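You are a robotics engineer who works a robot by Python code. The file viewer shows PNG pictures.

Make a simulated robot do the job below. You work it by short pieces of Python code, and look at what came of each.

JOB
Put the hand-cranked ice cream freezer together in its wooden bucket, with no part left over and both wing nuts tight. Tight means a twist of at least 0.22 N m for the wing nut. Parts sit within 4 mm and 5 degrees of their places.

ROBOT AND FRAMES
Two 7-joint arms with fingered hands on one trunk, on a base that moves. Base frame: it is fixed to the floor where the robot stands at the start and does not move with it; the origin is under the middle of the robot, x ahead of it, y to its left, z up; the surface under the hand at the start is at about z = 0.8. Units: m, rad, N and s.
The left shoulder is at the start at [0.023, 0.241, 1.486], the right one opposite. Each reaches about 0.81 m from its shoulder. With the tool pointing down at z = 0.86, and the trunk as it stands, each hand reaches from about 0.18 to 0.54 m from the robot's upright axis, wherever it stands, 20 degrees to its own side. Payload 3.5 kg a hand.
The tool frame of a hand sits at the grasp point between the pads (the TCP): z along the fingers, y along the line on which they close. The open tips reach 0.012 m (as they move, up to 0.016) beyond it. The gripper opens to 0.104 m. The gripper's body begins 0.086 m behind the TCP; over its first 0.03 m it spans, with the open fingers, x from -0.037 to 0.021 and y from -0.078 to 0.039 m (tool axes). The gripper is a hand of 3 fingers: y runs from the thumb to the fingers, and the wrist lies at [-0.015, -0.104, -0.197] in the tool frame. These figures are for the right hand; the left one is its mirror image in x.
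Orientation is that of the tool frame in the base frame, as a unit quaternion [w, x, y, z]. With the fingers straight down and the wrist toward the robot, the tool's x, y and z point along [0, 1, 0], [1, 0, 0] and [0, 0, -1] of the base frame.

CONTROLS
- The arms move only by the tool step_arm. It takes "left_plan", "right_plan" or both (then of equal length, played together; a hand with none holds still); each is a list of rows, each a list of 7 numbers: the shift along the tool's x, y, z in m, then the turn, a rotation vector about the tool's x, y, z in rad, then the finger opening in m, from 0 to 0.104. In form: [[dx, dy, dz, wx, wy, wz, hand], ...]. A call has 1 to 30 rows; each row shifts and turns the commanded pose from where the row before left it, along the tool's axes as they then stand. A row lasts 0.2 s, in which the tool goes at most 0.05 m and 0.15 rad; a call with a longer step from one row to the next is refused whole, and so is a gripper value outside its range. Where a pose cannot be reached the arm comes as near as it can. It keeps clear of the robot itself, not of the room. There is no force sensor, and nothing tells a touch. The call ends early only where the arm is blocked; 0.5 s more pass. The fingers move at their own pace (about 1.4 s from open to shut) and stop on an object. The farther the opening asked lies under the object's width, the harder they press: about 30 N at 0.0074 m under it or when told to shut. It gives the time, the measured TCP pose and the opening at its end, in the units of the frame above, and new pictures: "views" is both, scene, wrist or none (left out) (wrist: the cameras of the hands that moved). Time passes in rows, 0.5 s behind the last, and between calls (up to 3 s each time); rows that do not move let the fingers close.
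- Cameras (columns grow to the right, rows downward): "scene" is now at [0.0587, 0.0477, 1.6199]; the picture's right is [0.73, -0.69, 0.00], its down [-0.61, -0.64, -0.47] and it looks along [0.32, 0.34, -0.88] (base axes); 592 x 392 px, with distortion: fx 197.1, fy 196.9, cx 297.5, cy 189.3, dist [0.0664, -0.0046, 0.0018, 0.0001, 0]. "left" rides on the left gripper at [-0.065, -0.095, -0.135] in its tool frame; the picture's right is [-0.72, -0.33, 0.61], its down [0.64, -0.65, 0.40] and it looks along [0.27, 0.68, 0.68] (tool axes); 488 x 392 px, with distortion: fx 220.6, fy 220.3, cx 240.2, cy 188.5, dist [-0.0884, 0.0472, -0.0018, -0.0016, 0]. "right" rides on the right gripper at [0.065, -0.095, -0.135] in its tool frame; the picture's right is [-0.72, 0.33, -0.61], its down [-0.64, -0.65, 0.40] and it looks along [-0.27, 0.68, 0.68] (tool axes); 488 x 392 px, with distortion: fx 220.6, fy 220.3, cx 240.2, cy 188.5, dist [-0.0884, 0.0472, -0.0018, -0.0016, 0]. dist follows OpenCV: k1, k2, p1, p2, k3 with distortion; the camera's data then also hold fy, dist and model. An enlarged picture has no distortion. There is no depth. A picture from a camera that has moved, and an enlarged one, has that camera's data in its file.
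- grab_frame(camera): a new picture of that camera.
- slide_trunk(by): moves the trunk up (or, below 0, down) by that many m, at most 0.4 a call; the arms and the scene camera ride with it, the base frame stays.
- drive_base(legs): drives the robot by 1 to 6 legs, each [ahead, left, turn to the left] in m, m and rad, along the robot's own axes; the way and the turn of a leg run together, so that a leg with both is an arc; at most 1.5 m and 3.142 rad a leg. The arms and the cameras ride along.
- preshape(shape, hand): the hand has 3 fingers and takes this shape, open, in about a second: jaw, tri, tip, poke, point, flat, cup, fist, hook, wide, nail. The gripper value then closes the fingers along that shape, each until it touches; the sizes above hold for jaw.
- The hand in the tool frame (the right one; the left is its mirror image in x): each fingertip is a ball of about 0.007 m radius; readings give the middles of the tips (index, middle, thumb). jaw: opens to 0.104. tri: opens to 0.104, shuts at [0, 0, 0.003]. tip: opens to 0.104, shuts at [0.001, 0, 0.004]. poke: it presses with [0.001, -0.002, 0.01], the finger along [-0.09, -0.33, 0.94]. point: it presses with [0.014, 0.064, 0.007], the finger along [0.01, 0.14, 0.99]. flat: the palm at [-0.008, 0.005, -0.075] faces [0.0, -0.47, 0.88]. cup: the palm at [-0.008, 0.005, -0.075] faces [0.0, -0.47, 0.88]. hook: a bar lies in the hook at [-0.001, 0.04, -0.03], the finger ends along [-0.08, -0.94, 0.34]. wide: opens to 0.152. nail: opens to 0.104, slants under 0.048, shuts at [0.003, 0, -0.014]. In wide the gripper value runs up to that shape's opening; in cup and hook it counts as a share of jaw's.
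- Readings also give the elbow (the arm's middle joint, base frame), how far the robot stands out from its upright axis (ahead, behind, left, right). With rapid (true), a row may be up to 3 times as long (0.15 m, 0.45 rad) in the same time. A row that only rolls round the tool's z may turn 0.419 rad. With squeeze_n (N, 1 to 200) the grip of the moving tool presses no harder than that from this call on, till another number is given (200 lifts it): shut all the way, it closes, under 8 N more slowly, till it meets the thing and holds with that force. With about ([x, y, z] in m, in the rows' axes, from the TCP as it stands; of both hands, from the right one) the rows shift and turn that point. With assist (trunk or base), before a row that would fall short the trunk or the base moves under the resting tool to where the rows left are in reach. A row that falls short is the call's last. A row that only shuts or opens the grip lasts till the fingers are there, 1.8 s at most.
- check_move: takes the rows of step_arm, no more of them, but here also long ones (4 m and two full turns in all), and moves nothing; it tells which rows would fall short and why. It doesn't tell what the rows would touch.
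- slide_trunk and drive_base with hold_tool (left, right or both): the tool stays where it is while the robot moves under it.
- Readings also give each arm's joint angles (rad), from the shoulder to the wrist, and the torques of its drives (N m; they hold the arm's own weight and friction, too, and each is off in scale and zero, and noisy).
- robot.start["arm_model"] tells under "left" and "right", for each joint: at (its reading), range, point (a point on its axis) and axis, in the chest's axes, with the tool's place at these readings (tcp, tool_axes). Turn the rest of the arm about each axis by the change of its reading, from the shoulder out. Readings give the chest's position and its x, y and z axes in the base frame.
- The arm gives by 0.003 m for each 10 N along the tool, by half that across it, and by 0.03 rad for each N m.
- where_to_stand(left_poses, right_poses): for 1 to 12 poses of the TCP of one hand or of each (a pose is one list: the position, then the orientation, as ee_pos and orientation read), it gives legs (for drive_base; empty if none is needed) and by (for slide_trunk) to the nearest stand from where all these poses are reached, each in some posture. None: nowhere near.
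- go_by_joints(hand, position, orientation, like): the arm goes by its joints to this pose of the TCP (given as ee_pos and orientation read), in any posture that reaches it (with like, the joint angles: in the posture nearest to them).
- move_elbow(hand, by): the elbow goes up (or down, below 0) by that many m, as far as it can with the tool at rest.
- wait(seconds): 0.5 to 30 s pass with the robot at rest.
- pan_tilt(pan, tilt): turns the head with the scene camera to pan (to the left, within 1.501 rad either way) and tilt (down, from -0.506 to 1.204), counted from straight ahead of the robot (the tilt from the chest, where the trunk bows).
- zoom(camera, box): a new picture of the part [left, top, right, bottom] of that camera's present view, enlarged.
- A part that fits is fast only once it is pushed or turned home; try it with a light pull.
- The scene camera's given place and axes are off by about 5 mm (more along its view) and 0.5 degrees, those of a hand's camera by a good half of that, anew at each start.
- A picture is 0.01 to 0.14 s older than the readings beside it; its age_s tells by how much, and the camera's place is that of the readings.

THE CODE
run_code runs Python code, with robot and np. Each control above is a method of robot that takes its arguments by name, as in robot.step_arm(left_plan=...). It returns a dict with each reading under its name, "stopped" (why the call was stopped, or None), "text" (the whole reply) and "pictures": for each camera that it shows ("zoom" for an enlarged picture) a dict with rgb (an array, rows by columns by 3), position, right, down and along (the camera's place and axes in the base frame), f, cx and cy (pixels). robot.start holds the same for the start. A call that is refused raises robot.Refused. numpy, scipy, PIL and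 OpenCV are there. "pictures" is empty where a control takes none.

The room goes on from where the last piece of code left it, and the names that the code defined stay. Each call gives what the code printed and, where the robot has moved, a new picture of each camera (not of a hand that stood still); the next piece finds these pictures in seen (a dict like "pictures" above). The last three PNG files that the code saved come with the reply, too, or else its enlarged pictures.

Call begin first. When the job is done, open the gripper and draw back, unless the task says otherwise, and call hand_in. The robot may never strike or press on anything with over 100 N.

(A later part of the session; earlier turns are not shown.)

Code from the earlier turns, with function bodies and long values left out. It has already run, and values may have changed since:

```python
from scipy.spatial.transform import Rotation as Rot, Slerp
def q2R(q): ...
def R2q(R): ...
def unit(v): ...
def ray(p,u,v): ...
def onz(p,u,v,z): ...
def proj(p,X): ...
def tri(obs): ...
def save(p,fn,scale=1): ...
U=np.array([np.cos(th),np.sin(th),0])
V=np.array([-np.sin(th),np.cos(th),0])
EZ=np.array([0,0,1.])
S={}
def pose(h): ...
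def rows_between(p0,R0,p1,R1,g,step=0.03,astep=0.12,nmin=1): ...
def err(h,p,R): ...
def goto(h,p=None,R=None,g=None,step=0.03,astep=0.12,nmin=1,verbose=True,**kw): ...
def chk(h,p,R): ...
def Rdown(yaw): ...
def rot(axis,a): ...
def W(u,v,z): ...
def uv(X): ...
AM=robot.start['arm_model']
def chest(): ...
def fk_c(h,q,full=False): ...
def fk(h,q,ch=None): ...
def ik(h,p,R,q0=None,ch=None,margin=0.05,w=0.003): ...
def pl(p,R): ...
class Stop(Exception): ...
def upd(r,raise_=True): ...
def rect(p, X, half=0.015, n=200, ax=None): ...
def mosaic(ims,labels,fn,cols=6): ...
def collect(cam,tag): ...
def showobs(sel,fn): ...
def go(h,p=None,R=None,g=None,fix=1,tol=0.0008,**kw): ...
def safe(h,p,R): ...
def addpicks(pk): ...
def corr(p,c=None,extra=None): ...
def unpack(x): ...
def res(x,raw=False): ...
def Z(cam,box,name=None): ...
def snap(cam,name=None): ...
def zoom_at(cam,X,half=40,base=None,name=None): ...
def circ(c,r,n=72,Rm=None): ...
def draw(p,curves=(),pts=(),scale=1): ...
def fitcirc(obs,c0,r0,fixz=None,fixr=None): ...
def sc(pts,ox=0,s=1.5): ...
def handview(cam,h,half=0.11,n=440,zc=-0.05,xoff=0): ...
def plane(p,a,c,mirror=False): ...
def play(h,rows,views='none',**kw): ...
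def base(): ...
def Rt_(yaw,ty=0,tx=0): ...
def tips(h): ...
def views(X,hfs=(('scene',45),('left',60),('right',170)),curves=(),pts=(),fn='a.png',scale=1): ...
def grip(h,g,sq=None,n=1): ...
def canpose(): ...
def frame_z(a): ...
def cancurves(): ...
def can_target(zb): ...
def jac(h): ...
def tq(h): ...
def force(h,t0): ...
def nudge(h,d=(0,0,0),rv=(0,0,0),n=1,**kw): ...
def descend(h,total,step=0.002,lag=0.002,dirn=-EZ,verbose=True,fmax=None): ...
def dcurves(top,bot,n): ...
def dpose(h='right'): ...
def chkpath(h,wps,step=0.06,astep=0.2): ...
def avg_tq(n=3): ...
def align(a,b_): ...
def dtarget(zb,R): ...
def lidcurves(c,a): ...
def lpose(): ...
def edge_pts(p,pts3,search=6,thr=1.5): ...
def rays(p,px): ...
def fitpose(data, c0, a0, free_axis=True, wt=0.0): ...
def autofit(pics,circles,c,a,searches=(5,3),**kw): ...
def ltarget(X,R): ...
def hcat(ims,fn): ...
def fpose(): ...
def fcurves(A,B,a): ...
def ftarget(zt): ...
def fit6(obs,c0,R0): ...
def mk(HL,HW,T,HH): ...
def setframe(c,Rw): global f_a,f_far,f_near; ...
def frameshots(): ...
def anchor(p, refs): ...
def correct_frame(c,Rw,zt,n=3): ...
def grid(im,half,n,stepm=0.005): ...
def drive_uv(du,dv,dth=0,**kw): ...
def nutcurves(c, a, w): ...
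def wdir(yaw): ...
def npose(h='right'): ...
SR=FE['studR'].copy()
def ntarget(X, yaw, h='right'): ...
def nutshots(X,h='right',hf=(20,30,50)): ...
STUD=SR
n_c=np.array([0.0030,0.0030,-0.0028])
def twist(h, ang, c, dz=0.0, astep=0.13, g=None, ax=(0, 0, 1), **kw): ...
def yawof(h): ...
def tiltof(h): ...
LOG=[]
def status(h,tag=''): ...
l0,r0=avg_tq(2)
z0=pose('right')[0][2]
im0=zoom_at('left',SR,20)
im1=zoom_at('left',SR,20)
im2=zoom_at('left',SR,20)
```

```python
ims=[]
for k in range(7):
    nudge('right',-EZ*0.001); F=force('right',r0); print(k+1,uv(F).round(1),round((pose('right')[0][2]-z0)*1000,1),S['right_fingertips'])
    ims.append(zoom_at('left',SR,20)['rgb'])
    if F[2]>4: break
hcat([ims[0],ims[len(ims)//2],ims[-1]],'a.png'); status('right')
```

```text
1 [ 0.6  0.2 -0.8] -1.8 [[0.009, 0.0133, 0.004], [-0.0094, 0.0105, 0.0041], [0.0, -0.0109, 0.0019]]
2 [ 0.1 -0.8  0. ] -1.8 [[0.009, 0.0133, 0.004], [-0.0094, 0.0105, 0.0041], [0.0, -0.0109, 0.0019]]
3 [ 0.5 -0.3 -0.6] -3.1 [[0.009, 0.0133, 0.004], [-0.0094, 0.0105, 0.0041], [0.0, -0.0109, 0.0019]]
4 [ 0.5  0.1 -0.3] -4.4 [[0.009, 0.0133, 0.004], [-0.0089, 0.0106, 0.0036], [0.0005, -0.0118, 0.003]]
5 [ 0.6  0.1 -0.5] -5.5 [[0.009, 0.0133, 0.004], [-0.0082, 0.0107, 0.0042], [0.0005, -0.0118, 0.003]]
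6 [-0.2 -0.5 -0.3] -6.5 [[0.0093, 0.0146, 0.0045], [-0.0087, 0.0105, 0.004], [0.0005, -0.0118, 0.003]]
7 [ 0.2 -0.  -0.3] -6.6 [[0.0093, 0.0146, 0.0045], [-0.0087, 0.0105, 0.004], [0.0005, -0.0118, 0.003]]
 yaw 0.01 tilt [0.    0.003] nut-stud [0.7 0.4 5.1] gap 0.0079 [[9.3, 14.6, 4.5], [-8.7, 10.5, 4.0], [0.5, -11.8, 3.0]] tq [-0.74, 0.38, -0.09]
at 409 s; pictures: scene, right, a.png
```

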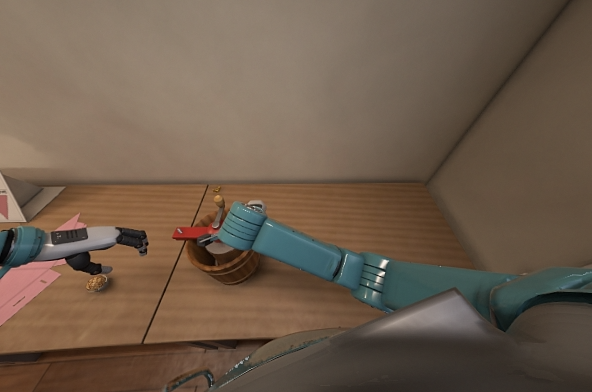

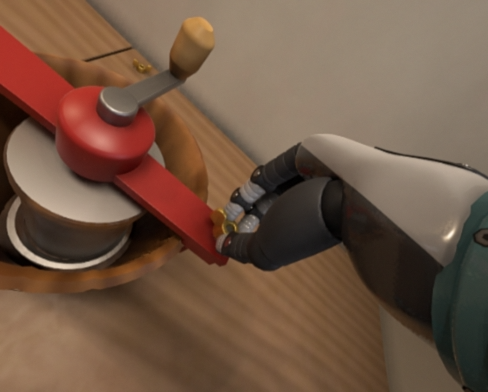

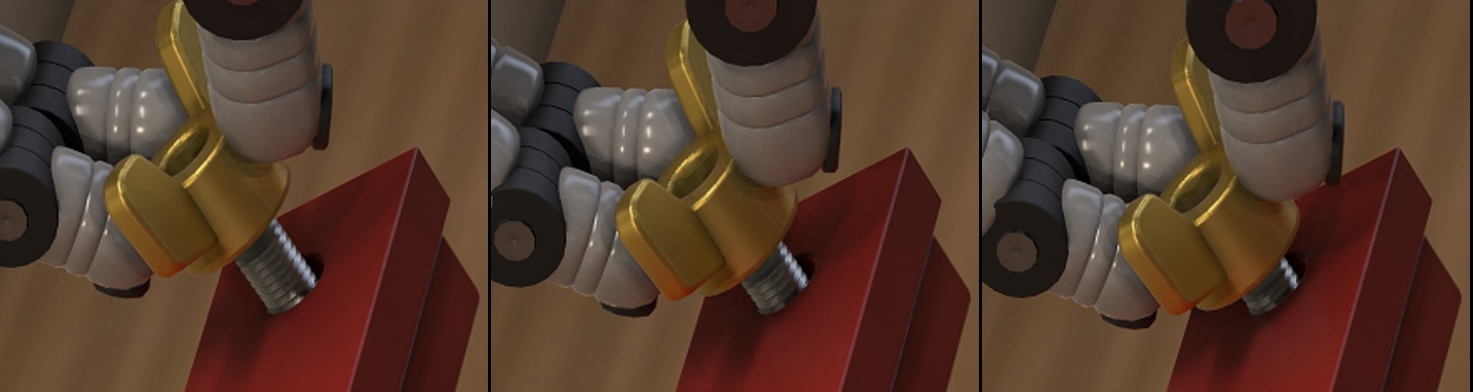

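```python
ims=[]
for k in range(9):
    nudge('right',-EZ*0.001); F=force('right',r0); print(k+1,uv(F).round(1),round((pose('right')[0][2]-z0)*1000,1),S['right_fingertips'])
    ims.append(zoom_at('left',SR-[0,0,0.005],20)['rgb'])
    if F[2]>3.5: break
hcat([ims[0],ims[len(ims)//2],ims[-1]],'a.png'); status('right')
```

```text
1 [-0.7 -0.8 -0.1] -7.6 [[0.0096, 0.014, 0.0039], [-0.0087, 0.0105, 0.004], [0.0005, -0.0118, 0.003]]
2 [-0.3 -0.5  1.5] -8.1 [[0.0096, 0.014, 0.0039], [-0.0087, 0.0105, 0.004], [0.0005, -0.0118, 0.003]]
3 [ 0.8 -0.3  2.4] -9.0 [[0.0096, 0.014, 0.0039], [-0.0093, 0.0099, 0.004], [0.0005, -0.0118, 0.003]]
4 [-0.4 -1.9  3.4] -10.0 [[0.0096, 0.014, 0.0039], [-0.0091, 0.0101, 0.0031], [-0.0003, -0.0106, 0.0033]]
5 [ 0.5 -2.1  5. ] -10.3 [[0.0096, 0.014, 0.0039], [-0.0091, 0.0101, 0.0031], [-0.0003, -0.0106, 0.0033]]
 yaw 0.01 tilt [0.002 0.004] nut-stud [ 0.4 -1.4  1.4] gap 0.0098 [[9.6, 14.0, 3.9], [-9.1, 10.1, 3.1], [-0.3, -10.6, 3.3]] tq [-0.08, 0.44, -0.03]
at 412 s; pictures: scene, right, a.png
```

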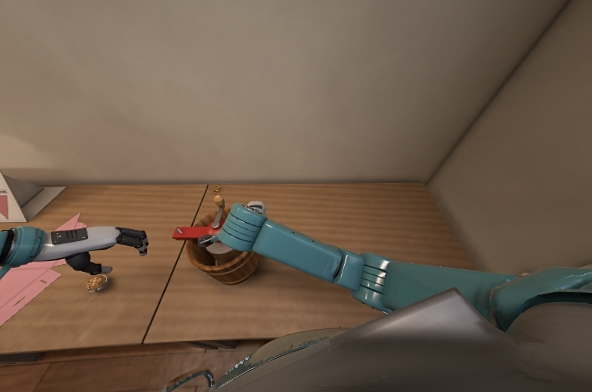

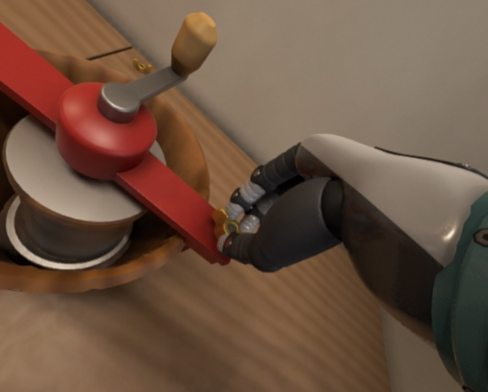

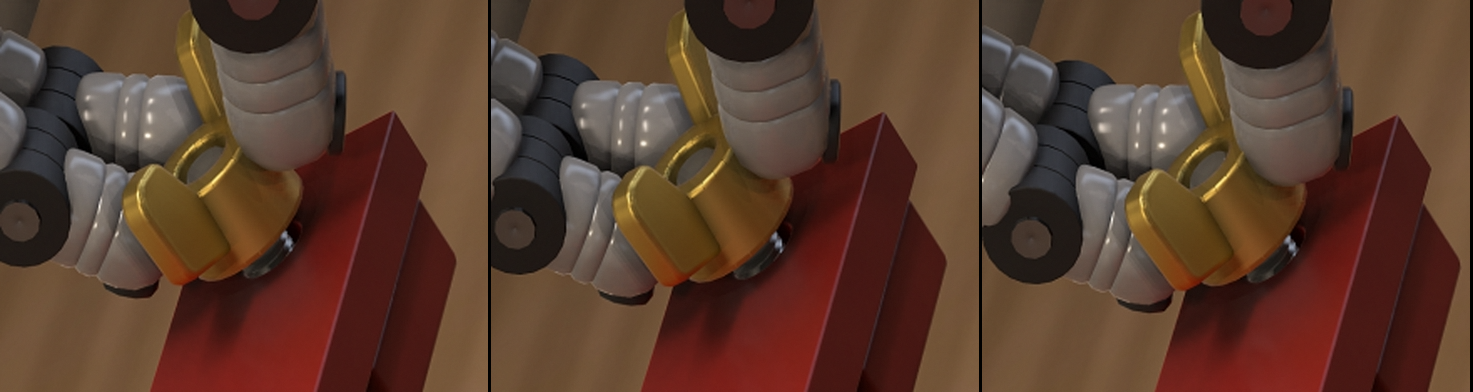

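```python
nudge('right',EZ*0.002)
grip('right',0.056,sq=200)
# centre the tool on the stud
tp,tR=pose('right'); new_c=np.array([0.0008,0.0015,-0.0028])
nudge('right',tR@((n_c-new_c)*[1,1,0])); n_c=new_c; status('right','open')
im0=zoom_at('left',SR-[0,0,0.005],20)
twist('right',-3.05,n_c); status('right','back')
im1=zoom_at('left',SR-[0,0,0.005],20)
nutshots(SR); hcat([im0['rgb'],im1['rgb']],'c.png'); print(S['right_joint angles'],uv(S['right_elbow']))
```

```text
right gap 0.0544 [[0.0097, 0.0339, 0.0034], [-0.0093, 0.0351, 0.0037], [0.0005, -0.0356, 0.0038]] [0.393  0.269  1.0304]
open yaw 0.01 tilt [-0.001  0.002] nut-stud [1.4 0.  0.5] gap 0.0542 [[9.7, 33.9, 3.4], [-9.3, 35.1, 3.7], [0.5, -35.6, 3.8]] tq [-0.75, 0.26, -0.07]
back yaw 3.06 tilt [-0.003 -0.002] nut-stud [2.7 0.6 3.2] gap 0.0542 [[9.7, 33.9, 3.4], [-9.3, 35.1, 3.7], [0.5, -35.6, 3.8]] tq [0.22, -0.45, -0.02]
[1.101, -0.037, -1.138, 0.785, 1.51, -1.777, -1.962] [0.3473 0.0492 1.2629]
at 419 s; pictures: scene, right, a.png, b.png, c.png
```

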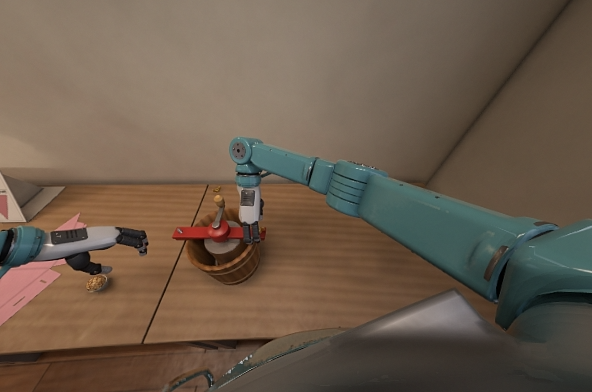

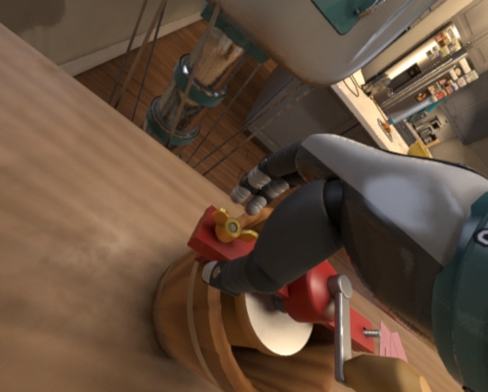

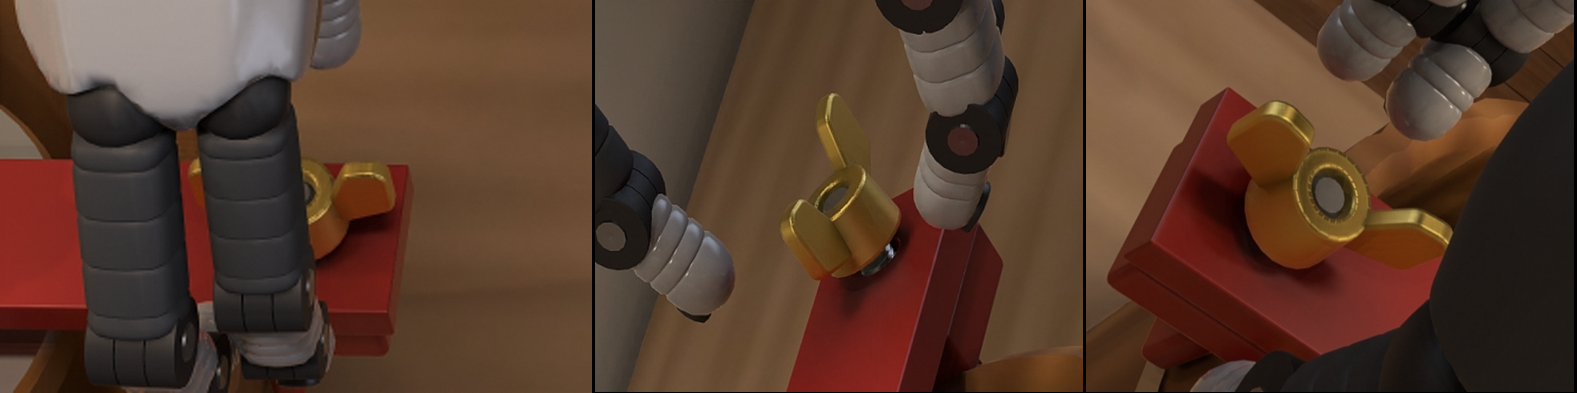

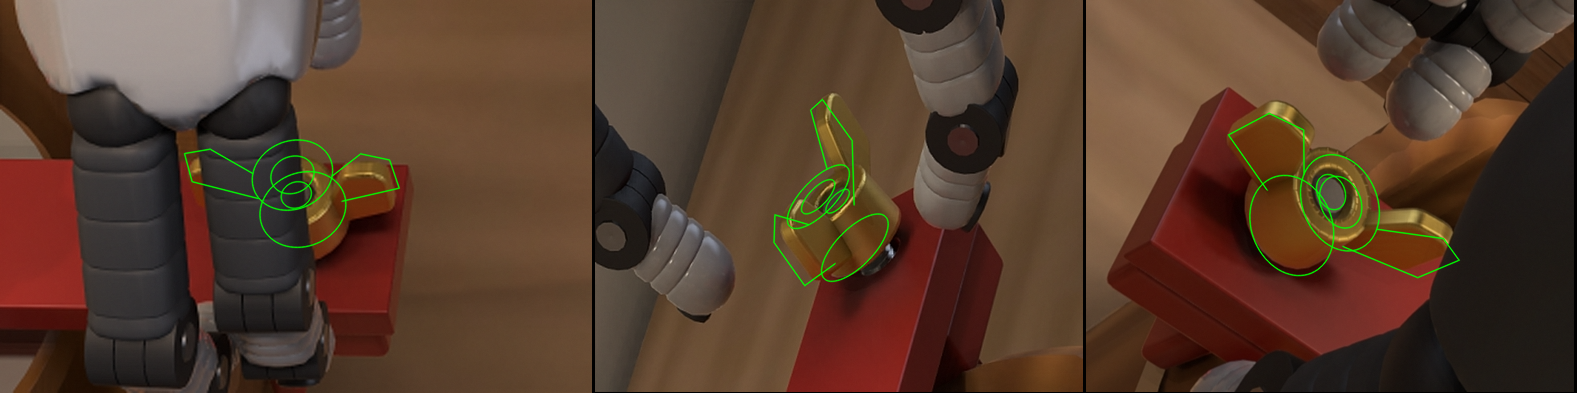

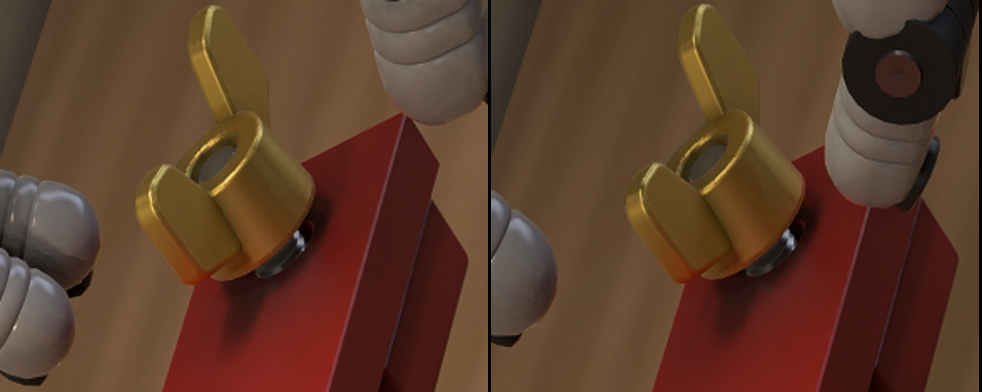

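```python
nudge('right',-U*0.0017-EZ*0.001)
grip('right',0.02); grip('right',0.006,sq=8); status('right','gripped')
nudge('right',-EZ*0.001)
for k in range(4):
    twist('right',3.1/4,n_c,dz=0.0003); status('right')
grip('right',0.056,sq=200)
im2=zoom_at('left',SR-[0,0,0.005],20); im3=zoom_at('right',SR-[0,0,0.005],45); hcat([im1['rgb'],im2['rgb'],im3['rgb']],'c.png')
```

```text
right gap 0.0218 [[0.0087, 0.0174, 0.0044], [-0.009, 0.0158, 0.0034], [0.0002, -0.0167, 0.0014]] [0.3953 0.2737 1.0302]
right gap 0.0116 [[0.0078, 0.013, 0.0035], [-0.0091, 0.0106, 0.0019], [-0.0008, -0.0122, 0.0029]] [0.3955 0.2739 1.0302]
gripped yaw 3.06 tilt [-0.002 -0.004] nut-stud [0.1 0.6 0.3] gap 0.0116 [[7.8, 13.0, 3.5], [-9.1, 10.6, 1.9], [-0.8, -12.2, 2.9]] tq [0.39, -0.53, -0.02]
 yaw 2.30 tilt [0.003 0.003] nut-stud [ 0.6 -0.4  0.7] gap 0.0119 [[8.1, 12.1, 3.4], [-9.1, 10.6, 1.9], [-1.1, -12.3, 2.8]] tq [0.26, 0.09, -0.05]
 yaw 1.52 tilt [0.    0.002] nut-stud [ 0.4  0.1 -1.1] gap 0.0116 [[8.1, 12.1, 3.4], [-8.9, 11.9, 3.4], [-0.8, -13.4, 3.0]] tq [0.07, 0.53, 0.02]
 yaw 0.74 tilt [0.002 0.006] nut-stud [-0.5 -0.2  0. ] gap 0.0117 [[8.1, 12.1, 3.4], [-8.9, 11.9, 3.4], [-0.8, -13.4, 3.0]] tq [-0.13, 0.58, 0.12]
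 yaw -0.03 tilt [ 0.001 -0.002] nut-stud [ 0.4 -0.7 -1.2] gap 0.0124 [[8.7, 12.7, 3.0], [-8.9, 11.9, 2.7], [0.2, -11.9, 2.3]] tq [-0.44, 0.02, -0.04]
right gap 0.0543 [[0.0085, 0.034, 0.0037], [-0.0084, 0.0345, 0.004], [0.0006, -0.0358, 0.0031]] [0.3921 0.2719 1.0276]
at 432 s; pictures: scene, right, c.png
```

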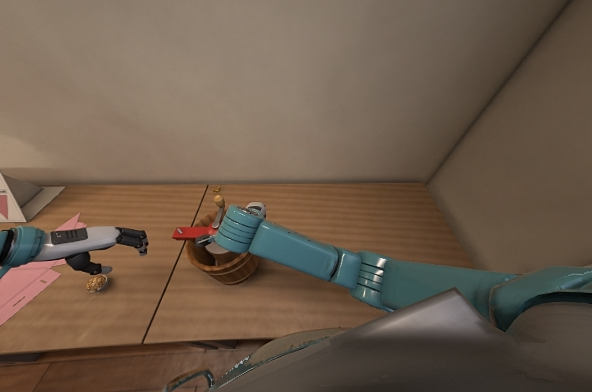

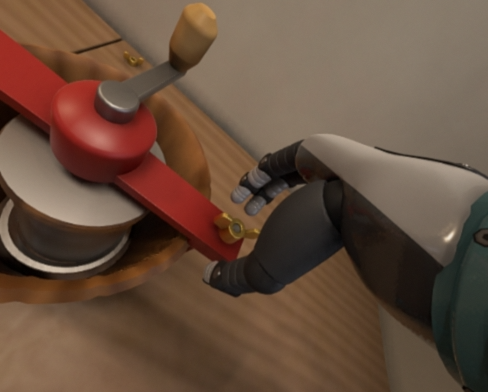

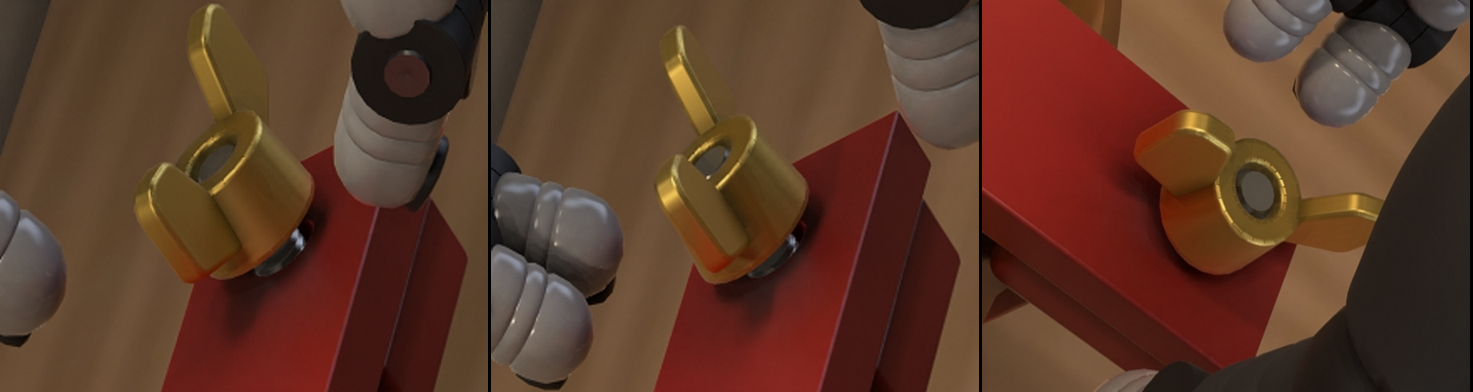

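```python
def cycle(h,cam2,sq=8,nseg=4,dz=0.00063,ang=np.pi,back=np.pi,tqlim=0.25):
    twist(h,-back,n_c,astep=0.145)
    grip(h,0.02); grip(h,0.006,sq=sq); status(h,'gripped')
    for k in range(nseg):
        twist(h,ang/nseg,n_c,dz=dz/nseg); status(h)
        if abs(tq(h)[6])>tqlim: print('torque up'); break
    else:
        grip(h,0.056,sq=200); return zoom_at(cam2,STUD-[0,0,0.005],20)['rgb']
    return None
ims=[]
for i in range(3):
    im=cycle('right','left')
    if im is None: break
    ims.append(im)
if ims: hcat(ims,'c.png')
```

```text
right gap 0.017 [[0.0089, 0.0169, 0.0037], [-0.0089, 0.016, 0.0038], [0.0, -0.017, 0.0028]] [0.3958 0.2734 1.0266]
right gap 0.0126 [[0.0087, 0.0129, 0.0046], [-0.0074, 0.0125, 0.0034], [-0.0001, -0.0135, 0.0031]] [0.396  0.2732 1.0262]
gripped yaw 3.10 tilt [-0.004  0.002] nut-stud [ 0.7 -0.1 -3.7] gap 0.0126 [[8.7, 12.9, 4.6], [-7.4, 12.5, 3.4], [-0.1, -13.5, 3.1]] tq [0.41, -0.38, -0.14]
 yaw 2.32 tilt [0.004 0.001] nut-stud [-0.4 -1.1 -3.4] gap 0.0111 [[8.4, 11.5, 3.7], [-9.4, 12.3, 2.9], [-0.6, -12.7, 2.3]] tq [0.54, 0.46, -0.02]
 yaw 1.53 tilt [0. 0.] nut-stud [-0.  -0.1 -3.4] gap 0.0112 [[9.3, 11.6, 4.3], [-9.4, 12.3, 2.9], [-0.3, -12.7, 2.4]] tq [-0.21, 0.75, -0.09]
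 yaw 0.75 tilt [-0.001  0.003] nut-stud [-0.3 -0.6 -2.9] gap 0.0114 [[9.0, 12.2, 4.4], [-9.0, 11.5, 3.7], [0.1, -12.1, 2.8]] tq [-0.99, -0.18, -0.05]
 yaw -0.04 tilt [0.002 0.001] nut-stud [-0.2 -0.4 -2.7] gap 0.0114 [[9.0, 12.2, 4.4], [-9.0, 14.0, 3.4], [-0.1, -11.9, 1.6]] tq [-0.58, -0.38, -0.08]
right gap 0.0544 [[0.0095, 0.0355, 0.0044], [-0.0087, 0.0352, 0.0046], [-0.0002, -0.0369, 0.0025]] [0.3909 0.2724 1.0268]
right gap 0.0174 [[0.0083, 0.0136, 0.0028], [-0.009, 0.0136, 0.0034], [0.0009, -0.0137, 0.0022]] [0.3961 0.2718 1.0282]
right gap 0.018 [[0.0088, 0.012, 0.0034], [-0.0088, 0.0144, 0.0021], [0.0004, -0.0118, 0.0026]] [0.3959 0.2716 1.0277]
gripped yaw 3.10 tilt [ 0.005 -0.004] nut-stud [ 0.6 -1.7 -2.2] gap 0.018 [[8.8, 12.0, 3.4], [-8.8, 14.4, 2.1], [0.4, -11.8, 2.6]] tq [0.69, -0.46, -0.06]
 yaw 2.31 tilt [ 0.    -0.002] nut-stud [ 0.1 -1.3 -2.9] gap 0.0142 [[8.8, 12.0, 3.4], [-9.1, 13.5, 3.0], [1.1, -11.8, 1.8]] tq [0.43, 0.24, -0.08]
 yaw 1.53 tilt [0.    0.002] nut-stud [-0.6 -1.7 -2.5] gap 0.0136 [[8.4, 12.4, 4.2], [-9.1, 13.5, 3.0], [0.7, -11.2, 2.5]] tq [-0.19, 0.51, -0.04]
 yaw 0.75 tilt [-0.002  0.001] nut-stud [-0.9 -0.2 -2.6] gap 0.0112 [[7.8, 13.3, 4.2], [-9.1, 13.3, 4.1], [0.7, -11.2, 2.5]] tq [-0.58, -0.54, -0.13]
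 yaw -0.04 tilt [0. 0.] nut-stud [-1.5  0.2 -2. ] gap 0.0134 [[7.8, 13.3, 4.2], [-9.1, 13.3, 4.1], [0.7, -11.2, 2.5]] tq [-0.66, -1.11, -0.24]
right gap 0.0546 [[0.0089, 0.0352, 0.0035], [-0.0077, 0.0348, 0.0038], [0.0002, -0.0357, 0.0042]] [0.3912 0.2697 1.0271]
right gap 0.0184 [[0.0088, 0.0147, 0.0025], [-0.0096, 0.0154, 0.0027], [0.0002, -0.0155, 0.0028]] [0.393  0.2716 1.0285]
right gap 0.0127 [[0.0083, 0.0116, 0.0029], [-0.0072, 0.0127, 0.0019], [0.0001, -0.0131, 0.0029]] [0.3945 0.2717 1.0271]
gripped yaw 3.10 tilt [-0.003  0.005] nut-stud [-0.9 -1.6 -2.8] gap 0.0127 [[8.3, 11.6, 2.9], [-7.2, 12.7, 1.9], [0.1, -13.1, 2.9]] tq [0.66, -0.68, 0.0]
 yaw 2.31 tilt [0.002 0.002] nut-stud [ 0.  -1.9 -2.9] gap 0.0118 [[9.5, 10.8, 3.0], [-7.2, 12.7, 1.9], [0.1, -13.1, 2.9]] tq [0.75, -0.51, 0.13]
 yaw 1.53 tilt [-0.002  0.   ] nut-stud [-1.8 -2.1 -2.4] gap 0.013 [[8.1, 11.4, 3.0], [-9.0, 12.7, 2.7], [0.7, -11.0, 2.4]] tq [0.22, -0.23, 0.01]
 yaw 0.75 tilt [-0.001  0.006] nut-stud [-0.6 -0.  -3.1] gap 0.0104 [[8.2, 12.3, 3.5], [-9.9, 11.8, 4.6], [1.2, -10.7, 3.2]] tq [-0.48, -0.58, -0.18]
 yaw -0.04 tilt [-0.003  0.008] nut-stud [-1.2  0.1 -3. ] gap 0.0113 [[8.2, 12.3, 3.5], [-8.5, 13.1, 3.8], [0.2, -10.7, 2.4]] tq [-0.26, -1.29, -0.26]
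torque up
at 479 s; pictures: scene, right, c.png
```

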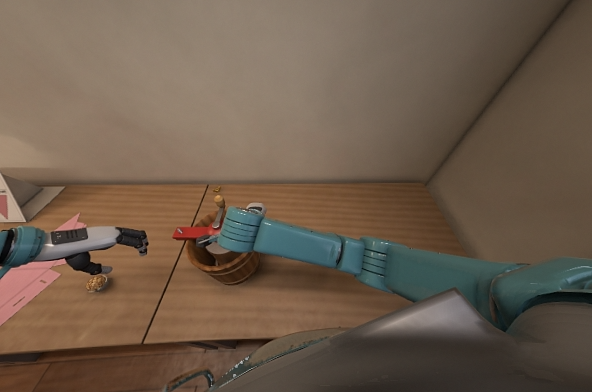

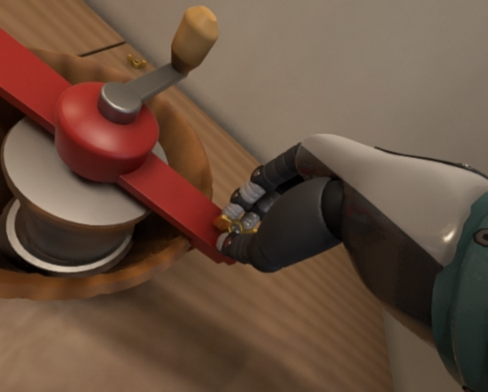

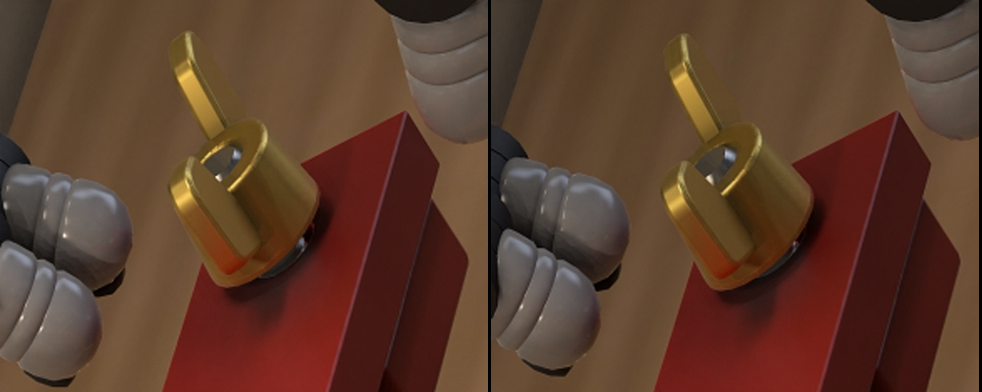

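```python
grip('right',0.056,sq=200); status('right')
for k in range(3):
    nudge('right',EZ*0.002); status('right')
im2=zoom_at('left',SR-[0,0,0.005],20); im3=zoom_at('right',SR-[0,0,0.005],45); hcat([im2['rgb'],im3['rgb']],'c.png'); print(S['right_joint angles'],uv(S['right_elbow']))
```

```text
right gap 0.0551 [[0.0097, 0.0352, 0.0043], [-0.008, 0.0358, 0.0042], [0.0006, -0.0364, 0.003]] [0.3898 0.2691 1.0257]
 yaw -0.04 tilt [-0.004  0.002] nut-stud [-2.5 -2.8 -4.2] gap 0.0551 [[9.7, 35.2, 4.3], [-8.0, 35.8, 4.2], [0.6, -36.4, 3.0]] tq [-0.76, 0.14, -0.07]
 yaw -0.04 tilt [-0.003  0.005] nut-stud [-1.6 -1.4 -0.8] gap 0.0551 [[9.7, 35.2, 4.3], [-8.0, 35.8, 4.2], [0.6, -36.4, 3.0]] tq [-0.75, 0.07, -0.07]
 yaw -0.04 tilt [-0.003  0.005] nut-stud [-2.3 -2.3  1.7] gap 0.0551 [[9.7, 35.2, 4.3], [-8.0, 35.8, 4.2], [0.6, -36.4, 3.0]] tq [-0.76, 0.05, -0.11]
 yaw -0.04 tilt [-0.004  0.002] nut-stud [-3.  -2.3  3. ] gap 0.0551 [[9.7, 35.2, 4.3], [-8.0, 35.8, 4.2], [0.6, -36.4, 3.0]] tq [-0.8, -0.02, -0.1]
[0.555, 0.042, -1.044, 1.777, -0.162, -1.881, 1.309] [ 0.2569 -0.0084  1.1445]
at 482 s; pictures: scene, right, c.png
```

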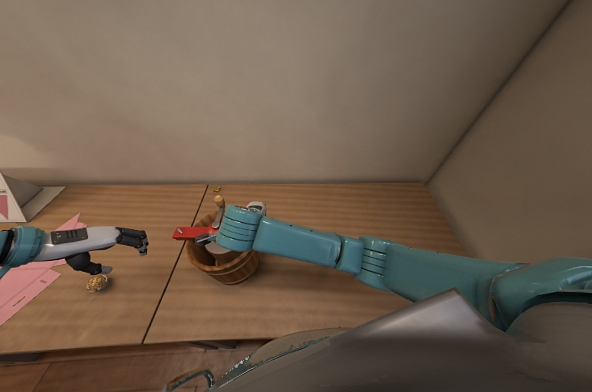

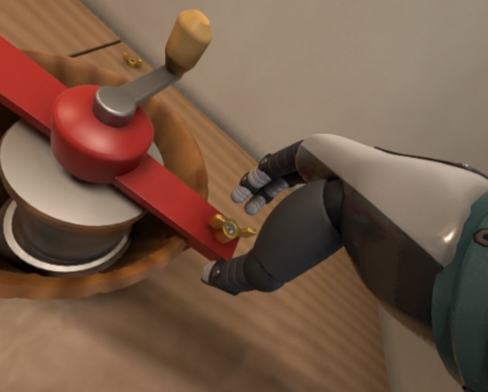

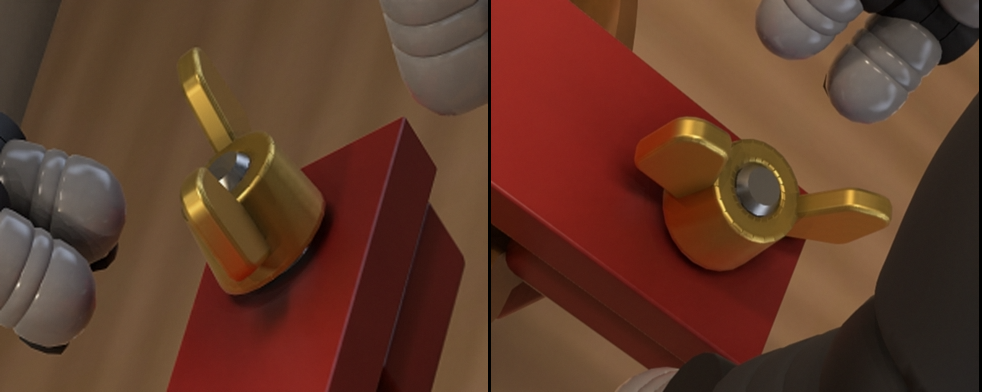

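```python
X,e=tri([(im2,229,165),(im3,267,189)]); print('stud',uv(X),e,uv(SR))
def links(h,q,ch):
    m=AM[h]; R=np.eye(3); t=np.zeros(3); out=[]; c,Rc=ch
    for i in range(7):
        a=unit(m['axis'][i]); pt=np.array(m['point'][i]); pw=R@pt+t; aw=R@a
        Ri=Rot.from_rotvec(a*(q[i]-m['at'][i])).as_matrix(); t=t+R@(pt-Ri@pt); R=R@Ri
        out.append((Rc@pw,Rc@aw,Rc@R))
    return out
def regs(h,q,axes):
    L=links(h,q,(None,np.array(axes,float).T)); out=[]
    for j in range(7):
        pj,aj,_=L[j]; k=np.cross(EZ,aj); row=[1.0]
        for i in range(j,7): row+=list((k@L[i][2]))
        out.append(np.array(row))
    return out
FREE={'left':[],'right':[]}; GM={}
def logfree(h,n=2):
    for i in range(n):
        if i: upd(robot.wait(seconds=0.5))
        FREE[h].append((np.array(S[h+'_joint angles']),S['chest axes'],tq(h)))
def fitg(h):
    Rg=[regs(h,q,a) for q,a,t in FREE[h]]; T=np.array([t for q,a,t in FREE[h]]); co=[];sd=[]
    for j in range(7):
        A=np.array([r[j] for r in Rg]); lam=0.01*np.eye(A.shape[1]); c=np.linalg.solve(A.T@A+lam@lam*(25 if j>3 else 1),A.T@T[:,j]); co.append(c); sd.append(np.std(A@c-T[:,j]))
    GM[h]=(co,np.array(sd)); print('residual sd',np.round(sd,3),len(T))
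def wrench(h,n=1):
    co,sd=GM[h]; D=[]
    for i in range(n):
        if i: upd(robot.wait(seconds=0.5))
        r=regs(h,np.array(S[h+'_joint angles']),S['chest axes']); D.append(tq(h)-np.array([r[j]@co[j] for j in range(7)]))
    J=jac(h); w=1/np.maximum(sd,0.02); A=J.T*w[:,None]
    # weak prior: small tilting moments at the nut
    pri=np.zeros((2,6)); pri[0,3]=pri[1,4]=1/0.3
    x=np.linalg.lstsq(np.vstack([A,pri]),np.r_[np.mean(D,0)*w,0,0],rcond=None)[0]
    return x   # what the hand exerts: force, moment (base axes)
def recentre(h,X,zrel,obs):
    e=np.mean(obs,0)-np.array([X[0],X[1],X[2]+zrel]); nudge(h,-e); return e
obs=[]
for k in range(8):
    logfree('right'); obs.append(npose()[0]); twist('right',-np.pi/8,n_c,astep=0.14)
logfree('right'); obs.append(npose()[0])
print([(uv(o-SR)*1000).round(1) for o in obs]); fitg('right')
```

```text
stud [0.3937 0.2716 1.0327] [0.0001, 0.0001] [0.3938 0.2726 1.0327]
[array([-2.9, -2.3,  3.1]), array([-3.1, -1.4,  4. ]), array([-2.5, -2.7,  2.1]), array([-1.5, -0.9,  3.2]), array([-1.5, -1.9,  3.3]), array([-2.6, -3.3,  4.3]), array([-2.6, -3.2,  2.9]), array([-3. , -1.6,  2.5]), array([-2.1, -2.6,  4. ])]
residual sd [0.175 0.32  0.129 0.259 0.047 0.064 0.049] 18
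at 495 s; pictures: scene, right
```

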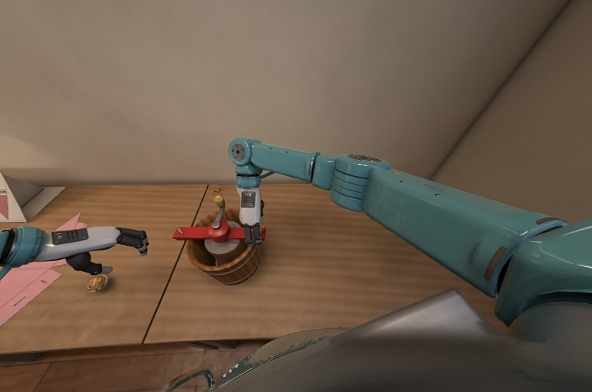

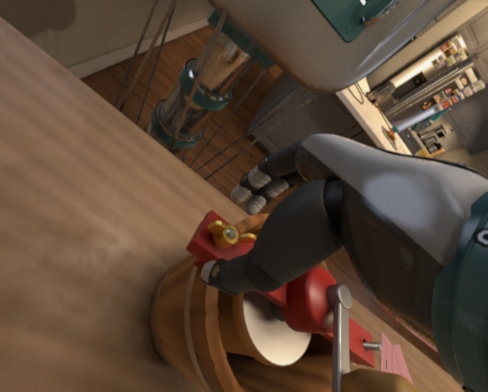

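```python
SR=W(0.3938,0.2722,1.033); STUD=SR
print(uv(recentre('right',SR,0.0005,obs))*1000)
back=FREE['right']; FREE['right']=[]; obs=[]
for k in range(10):
    twist('right',np.pi/10,n_c,astep=0.14); print(round(yawof('right'),2),wrench('right').round(2)); logfree('right',3); obs.append(npose()[0])
fitg('right'); print((uv(np.mean(obs,0)-SR)*1000).round(1))
```

```text
[-2.3852 -1.8387  2.468 ]
2.79 [-0.27 -0.61 -0.74  0.21  0.11 -0.08]
2.47 [-0.17 -0.97 -1.02  0.3   0.07 -0.19]
2.16 [-0.59 -1.84 -1.74  0.53  0.02 -0.26]
1.84 [-0.09 -1.63 -0.86  0.53  0.08 -0.1 ]
1.53 [-0.18 -3.59  1.3   0.72 -0.1  -0.16]
1.22 [ 0.43  0.36 -0.56 -0.01  0.03 -0.02]
0.9 [ 0.39 -0.18  0.02  0.02  0.05 -0.08]
0.58 [-0.86  0.62 -0.09 -0.13 -0.28 -0.2 ]
0.28 [ 3.27  1.78 -1.14 -0.23  0.52  0.01]
-0.04 [ 3.08 -0.52 -0.03  0.    0.62  0.25]
residual sd [0.308 0.365 0.167 0.172 0.042 0.055 0.036] 30
[ 0.1 -0.6  0.9]
at 516 s; pictures: scene, right
```

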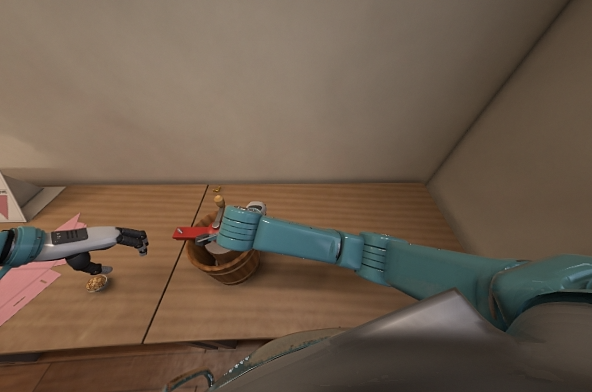

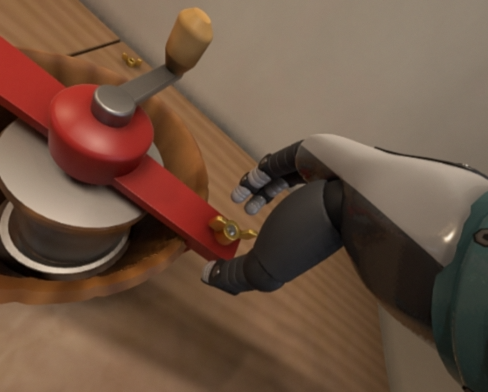

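```python
def st2(h,n=1):
    w=wrench(h,n); c=npose(h)[0]
    print('yaw %.2f'%yawof(h),'off',(uv(c-STUD)*1000).round(1),'F',uv(w[:3]).round(1),'Mz %.2f'%-w[5],'gap',S[h+'_finger_gap'],np.round(np.array(S[h+'_fingertips'])*1000).astype(int).tolist()); return -w[5],c
def cycle2(h,cam2,sq=8,nseg=10,ang=np.pi,back=np.pi,lim=0.28,zrel=-0.001,dz=0.0):
    obs=[]
    if back:
        for k in range(3): twist(h,-back/3,n_c,astep=0.145); obs.append(npose(h)[0])
        e=np.mean(obs,0)-(STUD+[0,0,zrel]); print('centre error',(uv(e)*1000).round(1))
        if np.linalg.norm(e)>0.0008: nudge(h,-0.8*e)
        grip(h,0.02); grip(h,0.006,sq=sq)
    for k in range(nseg):
        twist(h,ang/nseg,n_c,dz=dz/nseg); m,c=st2(h)
        if m>lim:
            m,c=st2(h,3)
            if m>lim: print('torque up'); return None
    grip(h,0.056,sq=200); return zoom_at(cam2,STUD-[0,0,0.005],20)['rgb']
ims=[]
for i in range(2):
    im=cycle2('right','left')
    if im is None: break
    ims.append(im)
ims.append(zoom_at('left',STUD-[0,0,0.005],20)['rgb']); hcat(ims,'c.png')
```

```text
centre error [-0.5 -1.1  1.3]
right gap 0.0175 [[0.0079, 0.0129, 0.0028], [-0.0093, 0.0132, 0.0025], [0.001, -0.0101, 0.0007]] [0.3952 0.273  1.0291]
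right gap 0.0164 [[0.009, 0.0128, 0.0027], [-0.0097, 0.0127, 0.0029], [0.0, -0.012, 0.0026]] [0.395  0.2732 1.0288]
yaw 2.79 off [ 0.2  0.2 -0.3] F [-0.3  0.3 -1.1] Mz 0.09 gap 0.0123 [[10, 13, 3], [-9, 14, 4], [0, -12, 3]]
yaw 2.48 off [-0.7  0.1 -0.4] F [ 0.6 -0.7 -0.6] Mz 0.01 gap 0.0112 [[10, 11, 4], [-8, 12, 3], [0, -12, 3]]
yaw 2.16 off [-0.3 -1.1  0.1] F [ 1.  -1.1 -1.5] Mz 0.01 gap 0.0111 [[10, 11, 4], [-8, 12, 4], [1, -12, 3]]
yaw 1.84 off [-0.3 -1.   0.5] F [ 2.9 -1.2 -1.3] Mz -0.09 gap 0.0102 [[10, 11, 4], [-9, 12, 4], [1, -12, 3]]
yaw 1.53 off [-0.6  0.3  0.4] F [ 2.1 -1.4 -1.5] Mz 0.21 gap 0.0097 [[10, 11, 4], [-8, 12, 4], [1, -12, 3]]
yaw 1.22 off [-0.2  0.   0.4] F [-0.3 -1.4  0.6] Mz 0.11 gap 0.0097 [[10, 11, 4], [-8, 12, 4], [1, -12, 3]]
yaw 0.90 off [-0.2  0.1  0.4] F [-0.4 -0.2 -0.1] Mz 0.26 gap 0.0096 [[8, 11, 4], [-8, 12, 4], [1, -12, 3]]
yaw 0.58 off [-0.3 -0.3 -0.3] F [-1.7 -1.1 -2. ] Mz 0.15 gap 0.0097 [[8, 11, 4], [-8, 12, 4], [1, -12, 3]]
yaw 0.27 off [-0.2 -2.1  0.6] F [-3.3 -4.4 -0. ] Mz -0.05 gap 0.0097 [[10, 12, 4], [-8, 12, 4], [1, -11, 3]]
yaw -0.04 off [ 1.1 -0.3  0.1] F [-1.7 -1.6 -0. ] Mz 0.06 gap 0.0097 [[10, 12, 4], [-8, 12, 4], [1, -11, 3]]
right gap 0.0548 [[0.0086, 0.0355, 0.0041], [-0.0076, 0.0351, 0.0026], [0.0003, -0.0357, 0.003]] [0.3935 0.2707 1.0303]
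centre error [-0.9 -1.2  0.2]
right gap 0.0187 [[0.0078, 0.0141, 0.0028], [-0.0087, 0.015, 0.0024], [0.0015, -0.0138, 0.0015]] [0.3955 0.2727 1.0291]
right gap 0.0131 [[0.0075, 0.0115, 0.0036], [-0.0094, 0.0126, 0.0031], [-0.0003, -0.0119, 0.0022]] [0.3954 0.2725 1.0294]
yaw 2.79 off [-0.5 -0.7  1.1] F [-1.3 -1.7  0.4] Mz 0.33 gap 0.0112 [[9, 11, 3], [-8, 13, 3], [0, -12, 2]]
yaw 2.78 off [-0.4 -0.9  0.9] F [-1.5 -0.9  0.4] Mz 0.22 gap 0.0118 [[9, 11, 3], [-9, 13, 3], [0, -12, 2]]
yaw 2.47 off [-0.2 -0.6  0.8] F [-0.1  0.1  0.9] Mz 0.40 gap 0.0124 [[9, 10, 4], [-9, 13, 3], [2, -12, 2]]
yaw 2.47 off [-0.1 -0.5  0.8] F [1.3 1.2 0.1] Mz 0.18 gap 0.0124 [[9, 10, 4], [-9, 13, 3], [2, -12, 2]]
yaw 2.16 off [ 0.3 -0.4 -1.5] F [-0.2 -0.8  0.3] Mz 0.29 gap 0.0124 [[10, 11, 3], [-9, 13, 3], [2, -12, 2]]
yaw 2.17 off [ 0.2 -0.3 -1.2] F [ 0.9  0.7 -0.7] Mz 0.04 gap 0.0109 [[8, 11, 4], [-9, 13, 3], [0, -12, 3]]
yaw 1.84 off [ 0.3 -0.2 -1.2] F [ 1.  -0.3 -1.3] Mz 0.40 gap 0.011 [[8, 11, 4], [-9, 13, 3], [1, -12, 2]]
yaw 1.84 off [ 0.2 -0.2 -1.3] F [ 1.9 -0.1 -1.1] Mz 0.22 gap 0.0116 [[8, 11, 4], [-9, 13, 3], [1, -12, 2]]
yaw 1.53 off [-0.2 -0.6 -1.3] F [ 2.7 -1.5 -0.5] Mz 0.16 gap 0.0118 [[8, 11, 4], [-9, 13, 3], [0, -12, 1]]
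yaw 1.21 off [-0.3 -0.6 -1.2] F [ 1.7 -2.5  0.7] Mz 0.18 gap 0.0122 [[8, 11, 4], [-9, 13, 3], [0, -12, 1]]
yaw 0.90 off [-0.5  0.  -1.5] F [-0.3 -4.4  2.5] Mz 0.15 gap 0.0121 [[8, 11, 4], [-9, 13, 3], [0, -12, 1]]
yaw 0.58 off [-0.2 -0.1 -1.4] F [-2.5 -5.1  1.6] Mz 0.14 gap 0.0114 [[8, 11, 4], [-7, 12, 3], [1, -13, 2]]
yaw 0.27 off [ 0.1  1.4 -0.5] F [-3.4 -3.3 -1.1] Mz 0.04 gap 0.0115 [[8, 11, 4], [-7, 12, 3], [1, -13, 2]]
yaw -0.04 off [ 0.2  1.3 -0.3] F [-5.2 -4.8  1.3] Mz -0.00 gap 0.0115 [[8, 11, 4], [-7, 12, 3], [1, -13, 2]]
right gap 0.0538 [[0.0092, 0.0356, 0.0037], [-0.008, 0.0337, 0.0042], [0.0009, -0.0351, 0.002]] [0.3921 0.2723 1.0292]
at 561 s; pictures: scene, c.png
```

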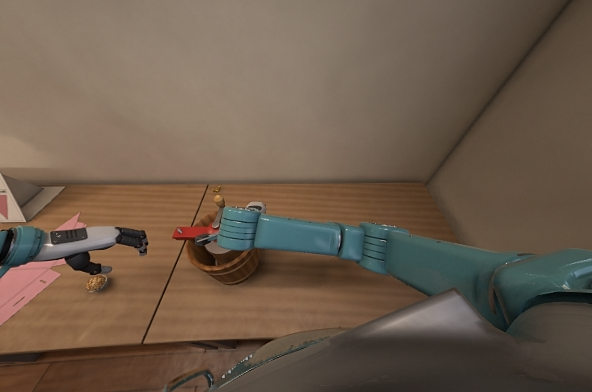

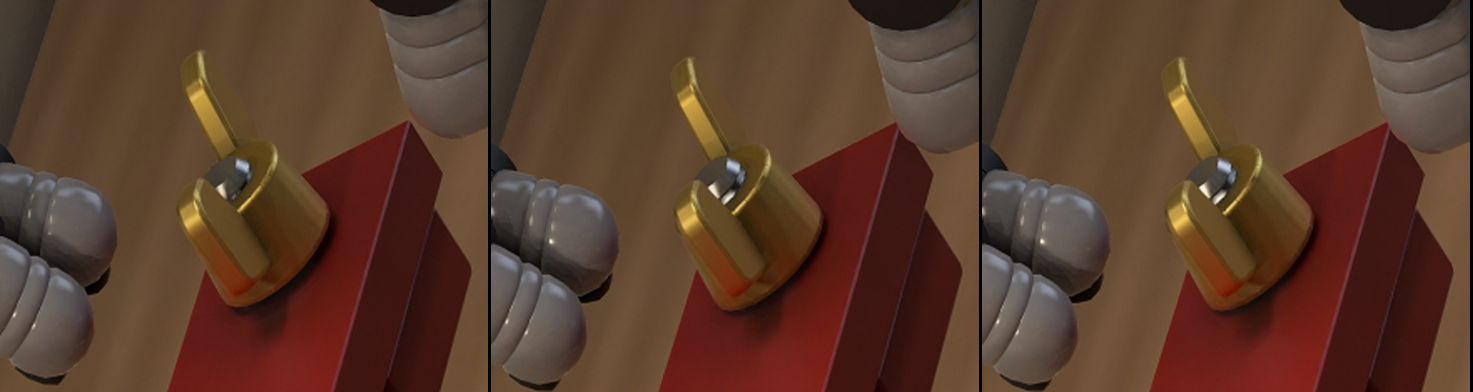

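```python
T7={'right':np.mean([t[6] for q,a,t in FREE['right']])}; print(T7,np.mean([t[6] for q,a,t in back]),np.std([t[6] for q,a,t in FREE['right']]))
def st2(h,n=1):
    ts=[];ws=[]
    for i in range(n):
        if i: upd(robot.wait(seconds=0.5))
        ts.append(tq(h)[6]); ws.append(wrench(h))
    w=np.mean(ws,0); J=jac(h); c=npose(h)[0]; t7=np.mean(ts)-T7[h]
    m=-t7/J[5,6]; m2=-(t7-J[:3,6]@w[:3])/J[5,6]
    print('yaw %.2f'%yawof(h),'off',(uv(c-STUD)*1000).round(1),'F',uv(w[:3]).round(1),'M7 %.2f M7corr %.2f Mfull %.2f'%(m,m2,-w[5]),'gap',S[h+'_finger_gap'],np.round(np.array(S[h+'_fingertips'])*1000).astype(int).tolist()); return min(m,m2),c
im=cycle2('right','left',lim=0.17,zrel=-0.0015,nseg=12)
hcat([zoom_at('left',STUD-[0,0,0.005],20)['rgb'],zoom_at('right',STUD-[0,0,0.005],45)['rgb']],'c.png')
```

```text
{'right': np.float64(-0.07200000000000001)} -0.04666666666666666 0.035814336049502106
centre error [-0.1 -0.9  0.8]
right gap 0.0191 [[0.0081, 0.0167, 0.0037], [-0.0089, 0.0167, 0.0032], [0.0003, -0.0176, 0.0033]] [0.3954 0.2731 1.029 ]
right gap 0.0092 [[0.0082, 0.0107, 0.0045], [-0.0091, 0.012, 0.004], [0.0, -0.0126, 0.0026]] [0.3954 0.2729 1.0288]
yaw 2.84 off [-1.  -0.1 -2.1] F [-1.5 -0.4  0.5] M7 -0.01 M7corr -0.07 Mfull 0.17 gap 0.0102 [[8, 11, 4], [-9, 12, 4], [0, -13, 3]]
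yaw 2.57 off [-0.8  0.5 -1.9] F [-0.1  1.1  0.2] M7 -0.07 M7corr -0.04 Mfull 0.52 gap 0.0101 [[8, 11, 4], [-9, 12, 4], [0, -13, 3]]
yaw 2.32 off [-0.9  0.5 -1.6] F [ 0.  -0.1  1.9] M7 -0.02 M7corr -0.05 Mfull 0.48 gap 0.0101 [[8, 11, 4], [-9, 12, 4], [0, -13, 3]]
yaw 2.06 off [-1.5 -1.2 -1.7] F [-0.3 -1.4  0.3] M7 0.05 M7corr 0.03 Mfull 0.47 gap 0.0101 [[8, 11, 4], [-9, 12, 4], [0, -13, 3]]
yaw 1.79 off [-1.  -0.8 -1.8] F [ 2.8 -0.1 -0.7] M7 -0.11 M7corr 0.03 Mfull 0.13 gap 0.0101 [[8, 11, 4], [-9, 12, 4], [1, -12, 2]]
yaw 1.53 off [-1.2 -0.8 -1.7] F [ 1.6 -2.1 -0.6] M7 -0.11 M7corr 0.00 Mfull 0.26 gap 0.0101 [[8, 11, 4], [-8, 12, 4], [0, -12, 3]]
yaw 1.26 off [-1.  -0.8 -1.7] F [ 0.7 -0.8  0.4] M7 -0.09 M7corr -0.04 Mfull 0.42 gap 0.0101 [[8, 11, 4], [-8, 12, 3], [0, -12, 3]]
yaw 1.00 off [-0.  -0.2 -1.1] F [ 1.2 -3.   1. ] M7 -0.07 M7corr 0.06 Mfull 0.28 gap 0.0101 [[8, 11, 4], [-8, 12, 3], [0, -12, 3]]
yaw 0.75 off [ 0.2 -0.2 -0.9] F [ 1.6 -2.3  1.4] M7 -0.05 M7corr 0.06 Mfull 0.18 gap 0.0099 [[8, 11, 4], [-8, 12, 3], [0, -12, 3]]
yaw 0.48 off [ 1.1 -0.2 -1.2] F [-3.3 -7.   3.2] M7 -0.13 M7corr 0.13 Mfull 0.10 gap 0.0099 [[8, 11, 4], [-8, 12, 3], [0, -12, 3]]
yaw 0.22 off [ 0.4  0.1 -0.4] F [-3.1 -2.9  2. ] M7 0.10 M7corr 0.23 Mfull 0.05 gap 0.0098 [[8, 11, 4], [-8, 12, 3], [0, -12, 3]]
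yaw -0.04 off [ 0.5  0.2 -0.5] F [-4.  -3.2  2.3] M7 0.14 M7corr 0.32 Mfull -0.08 gap 0.0099 [[8, 11, 4], [-8, 12, 3], [0, -12, 3]]
right gap 0.0534 [[0.0093, 0.0346, 0.0039], [-0.0084, 0.0352, 0.0041], [-0.0003, -0.0347, 0.0032]] [0.3928 0.2715 1.0297]
at 583 s; pictures: scene, c.png
```

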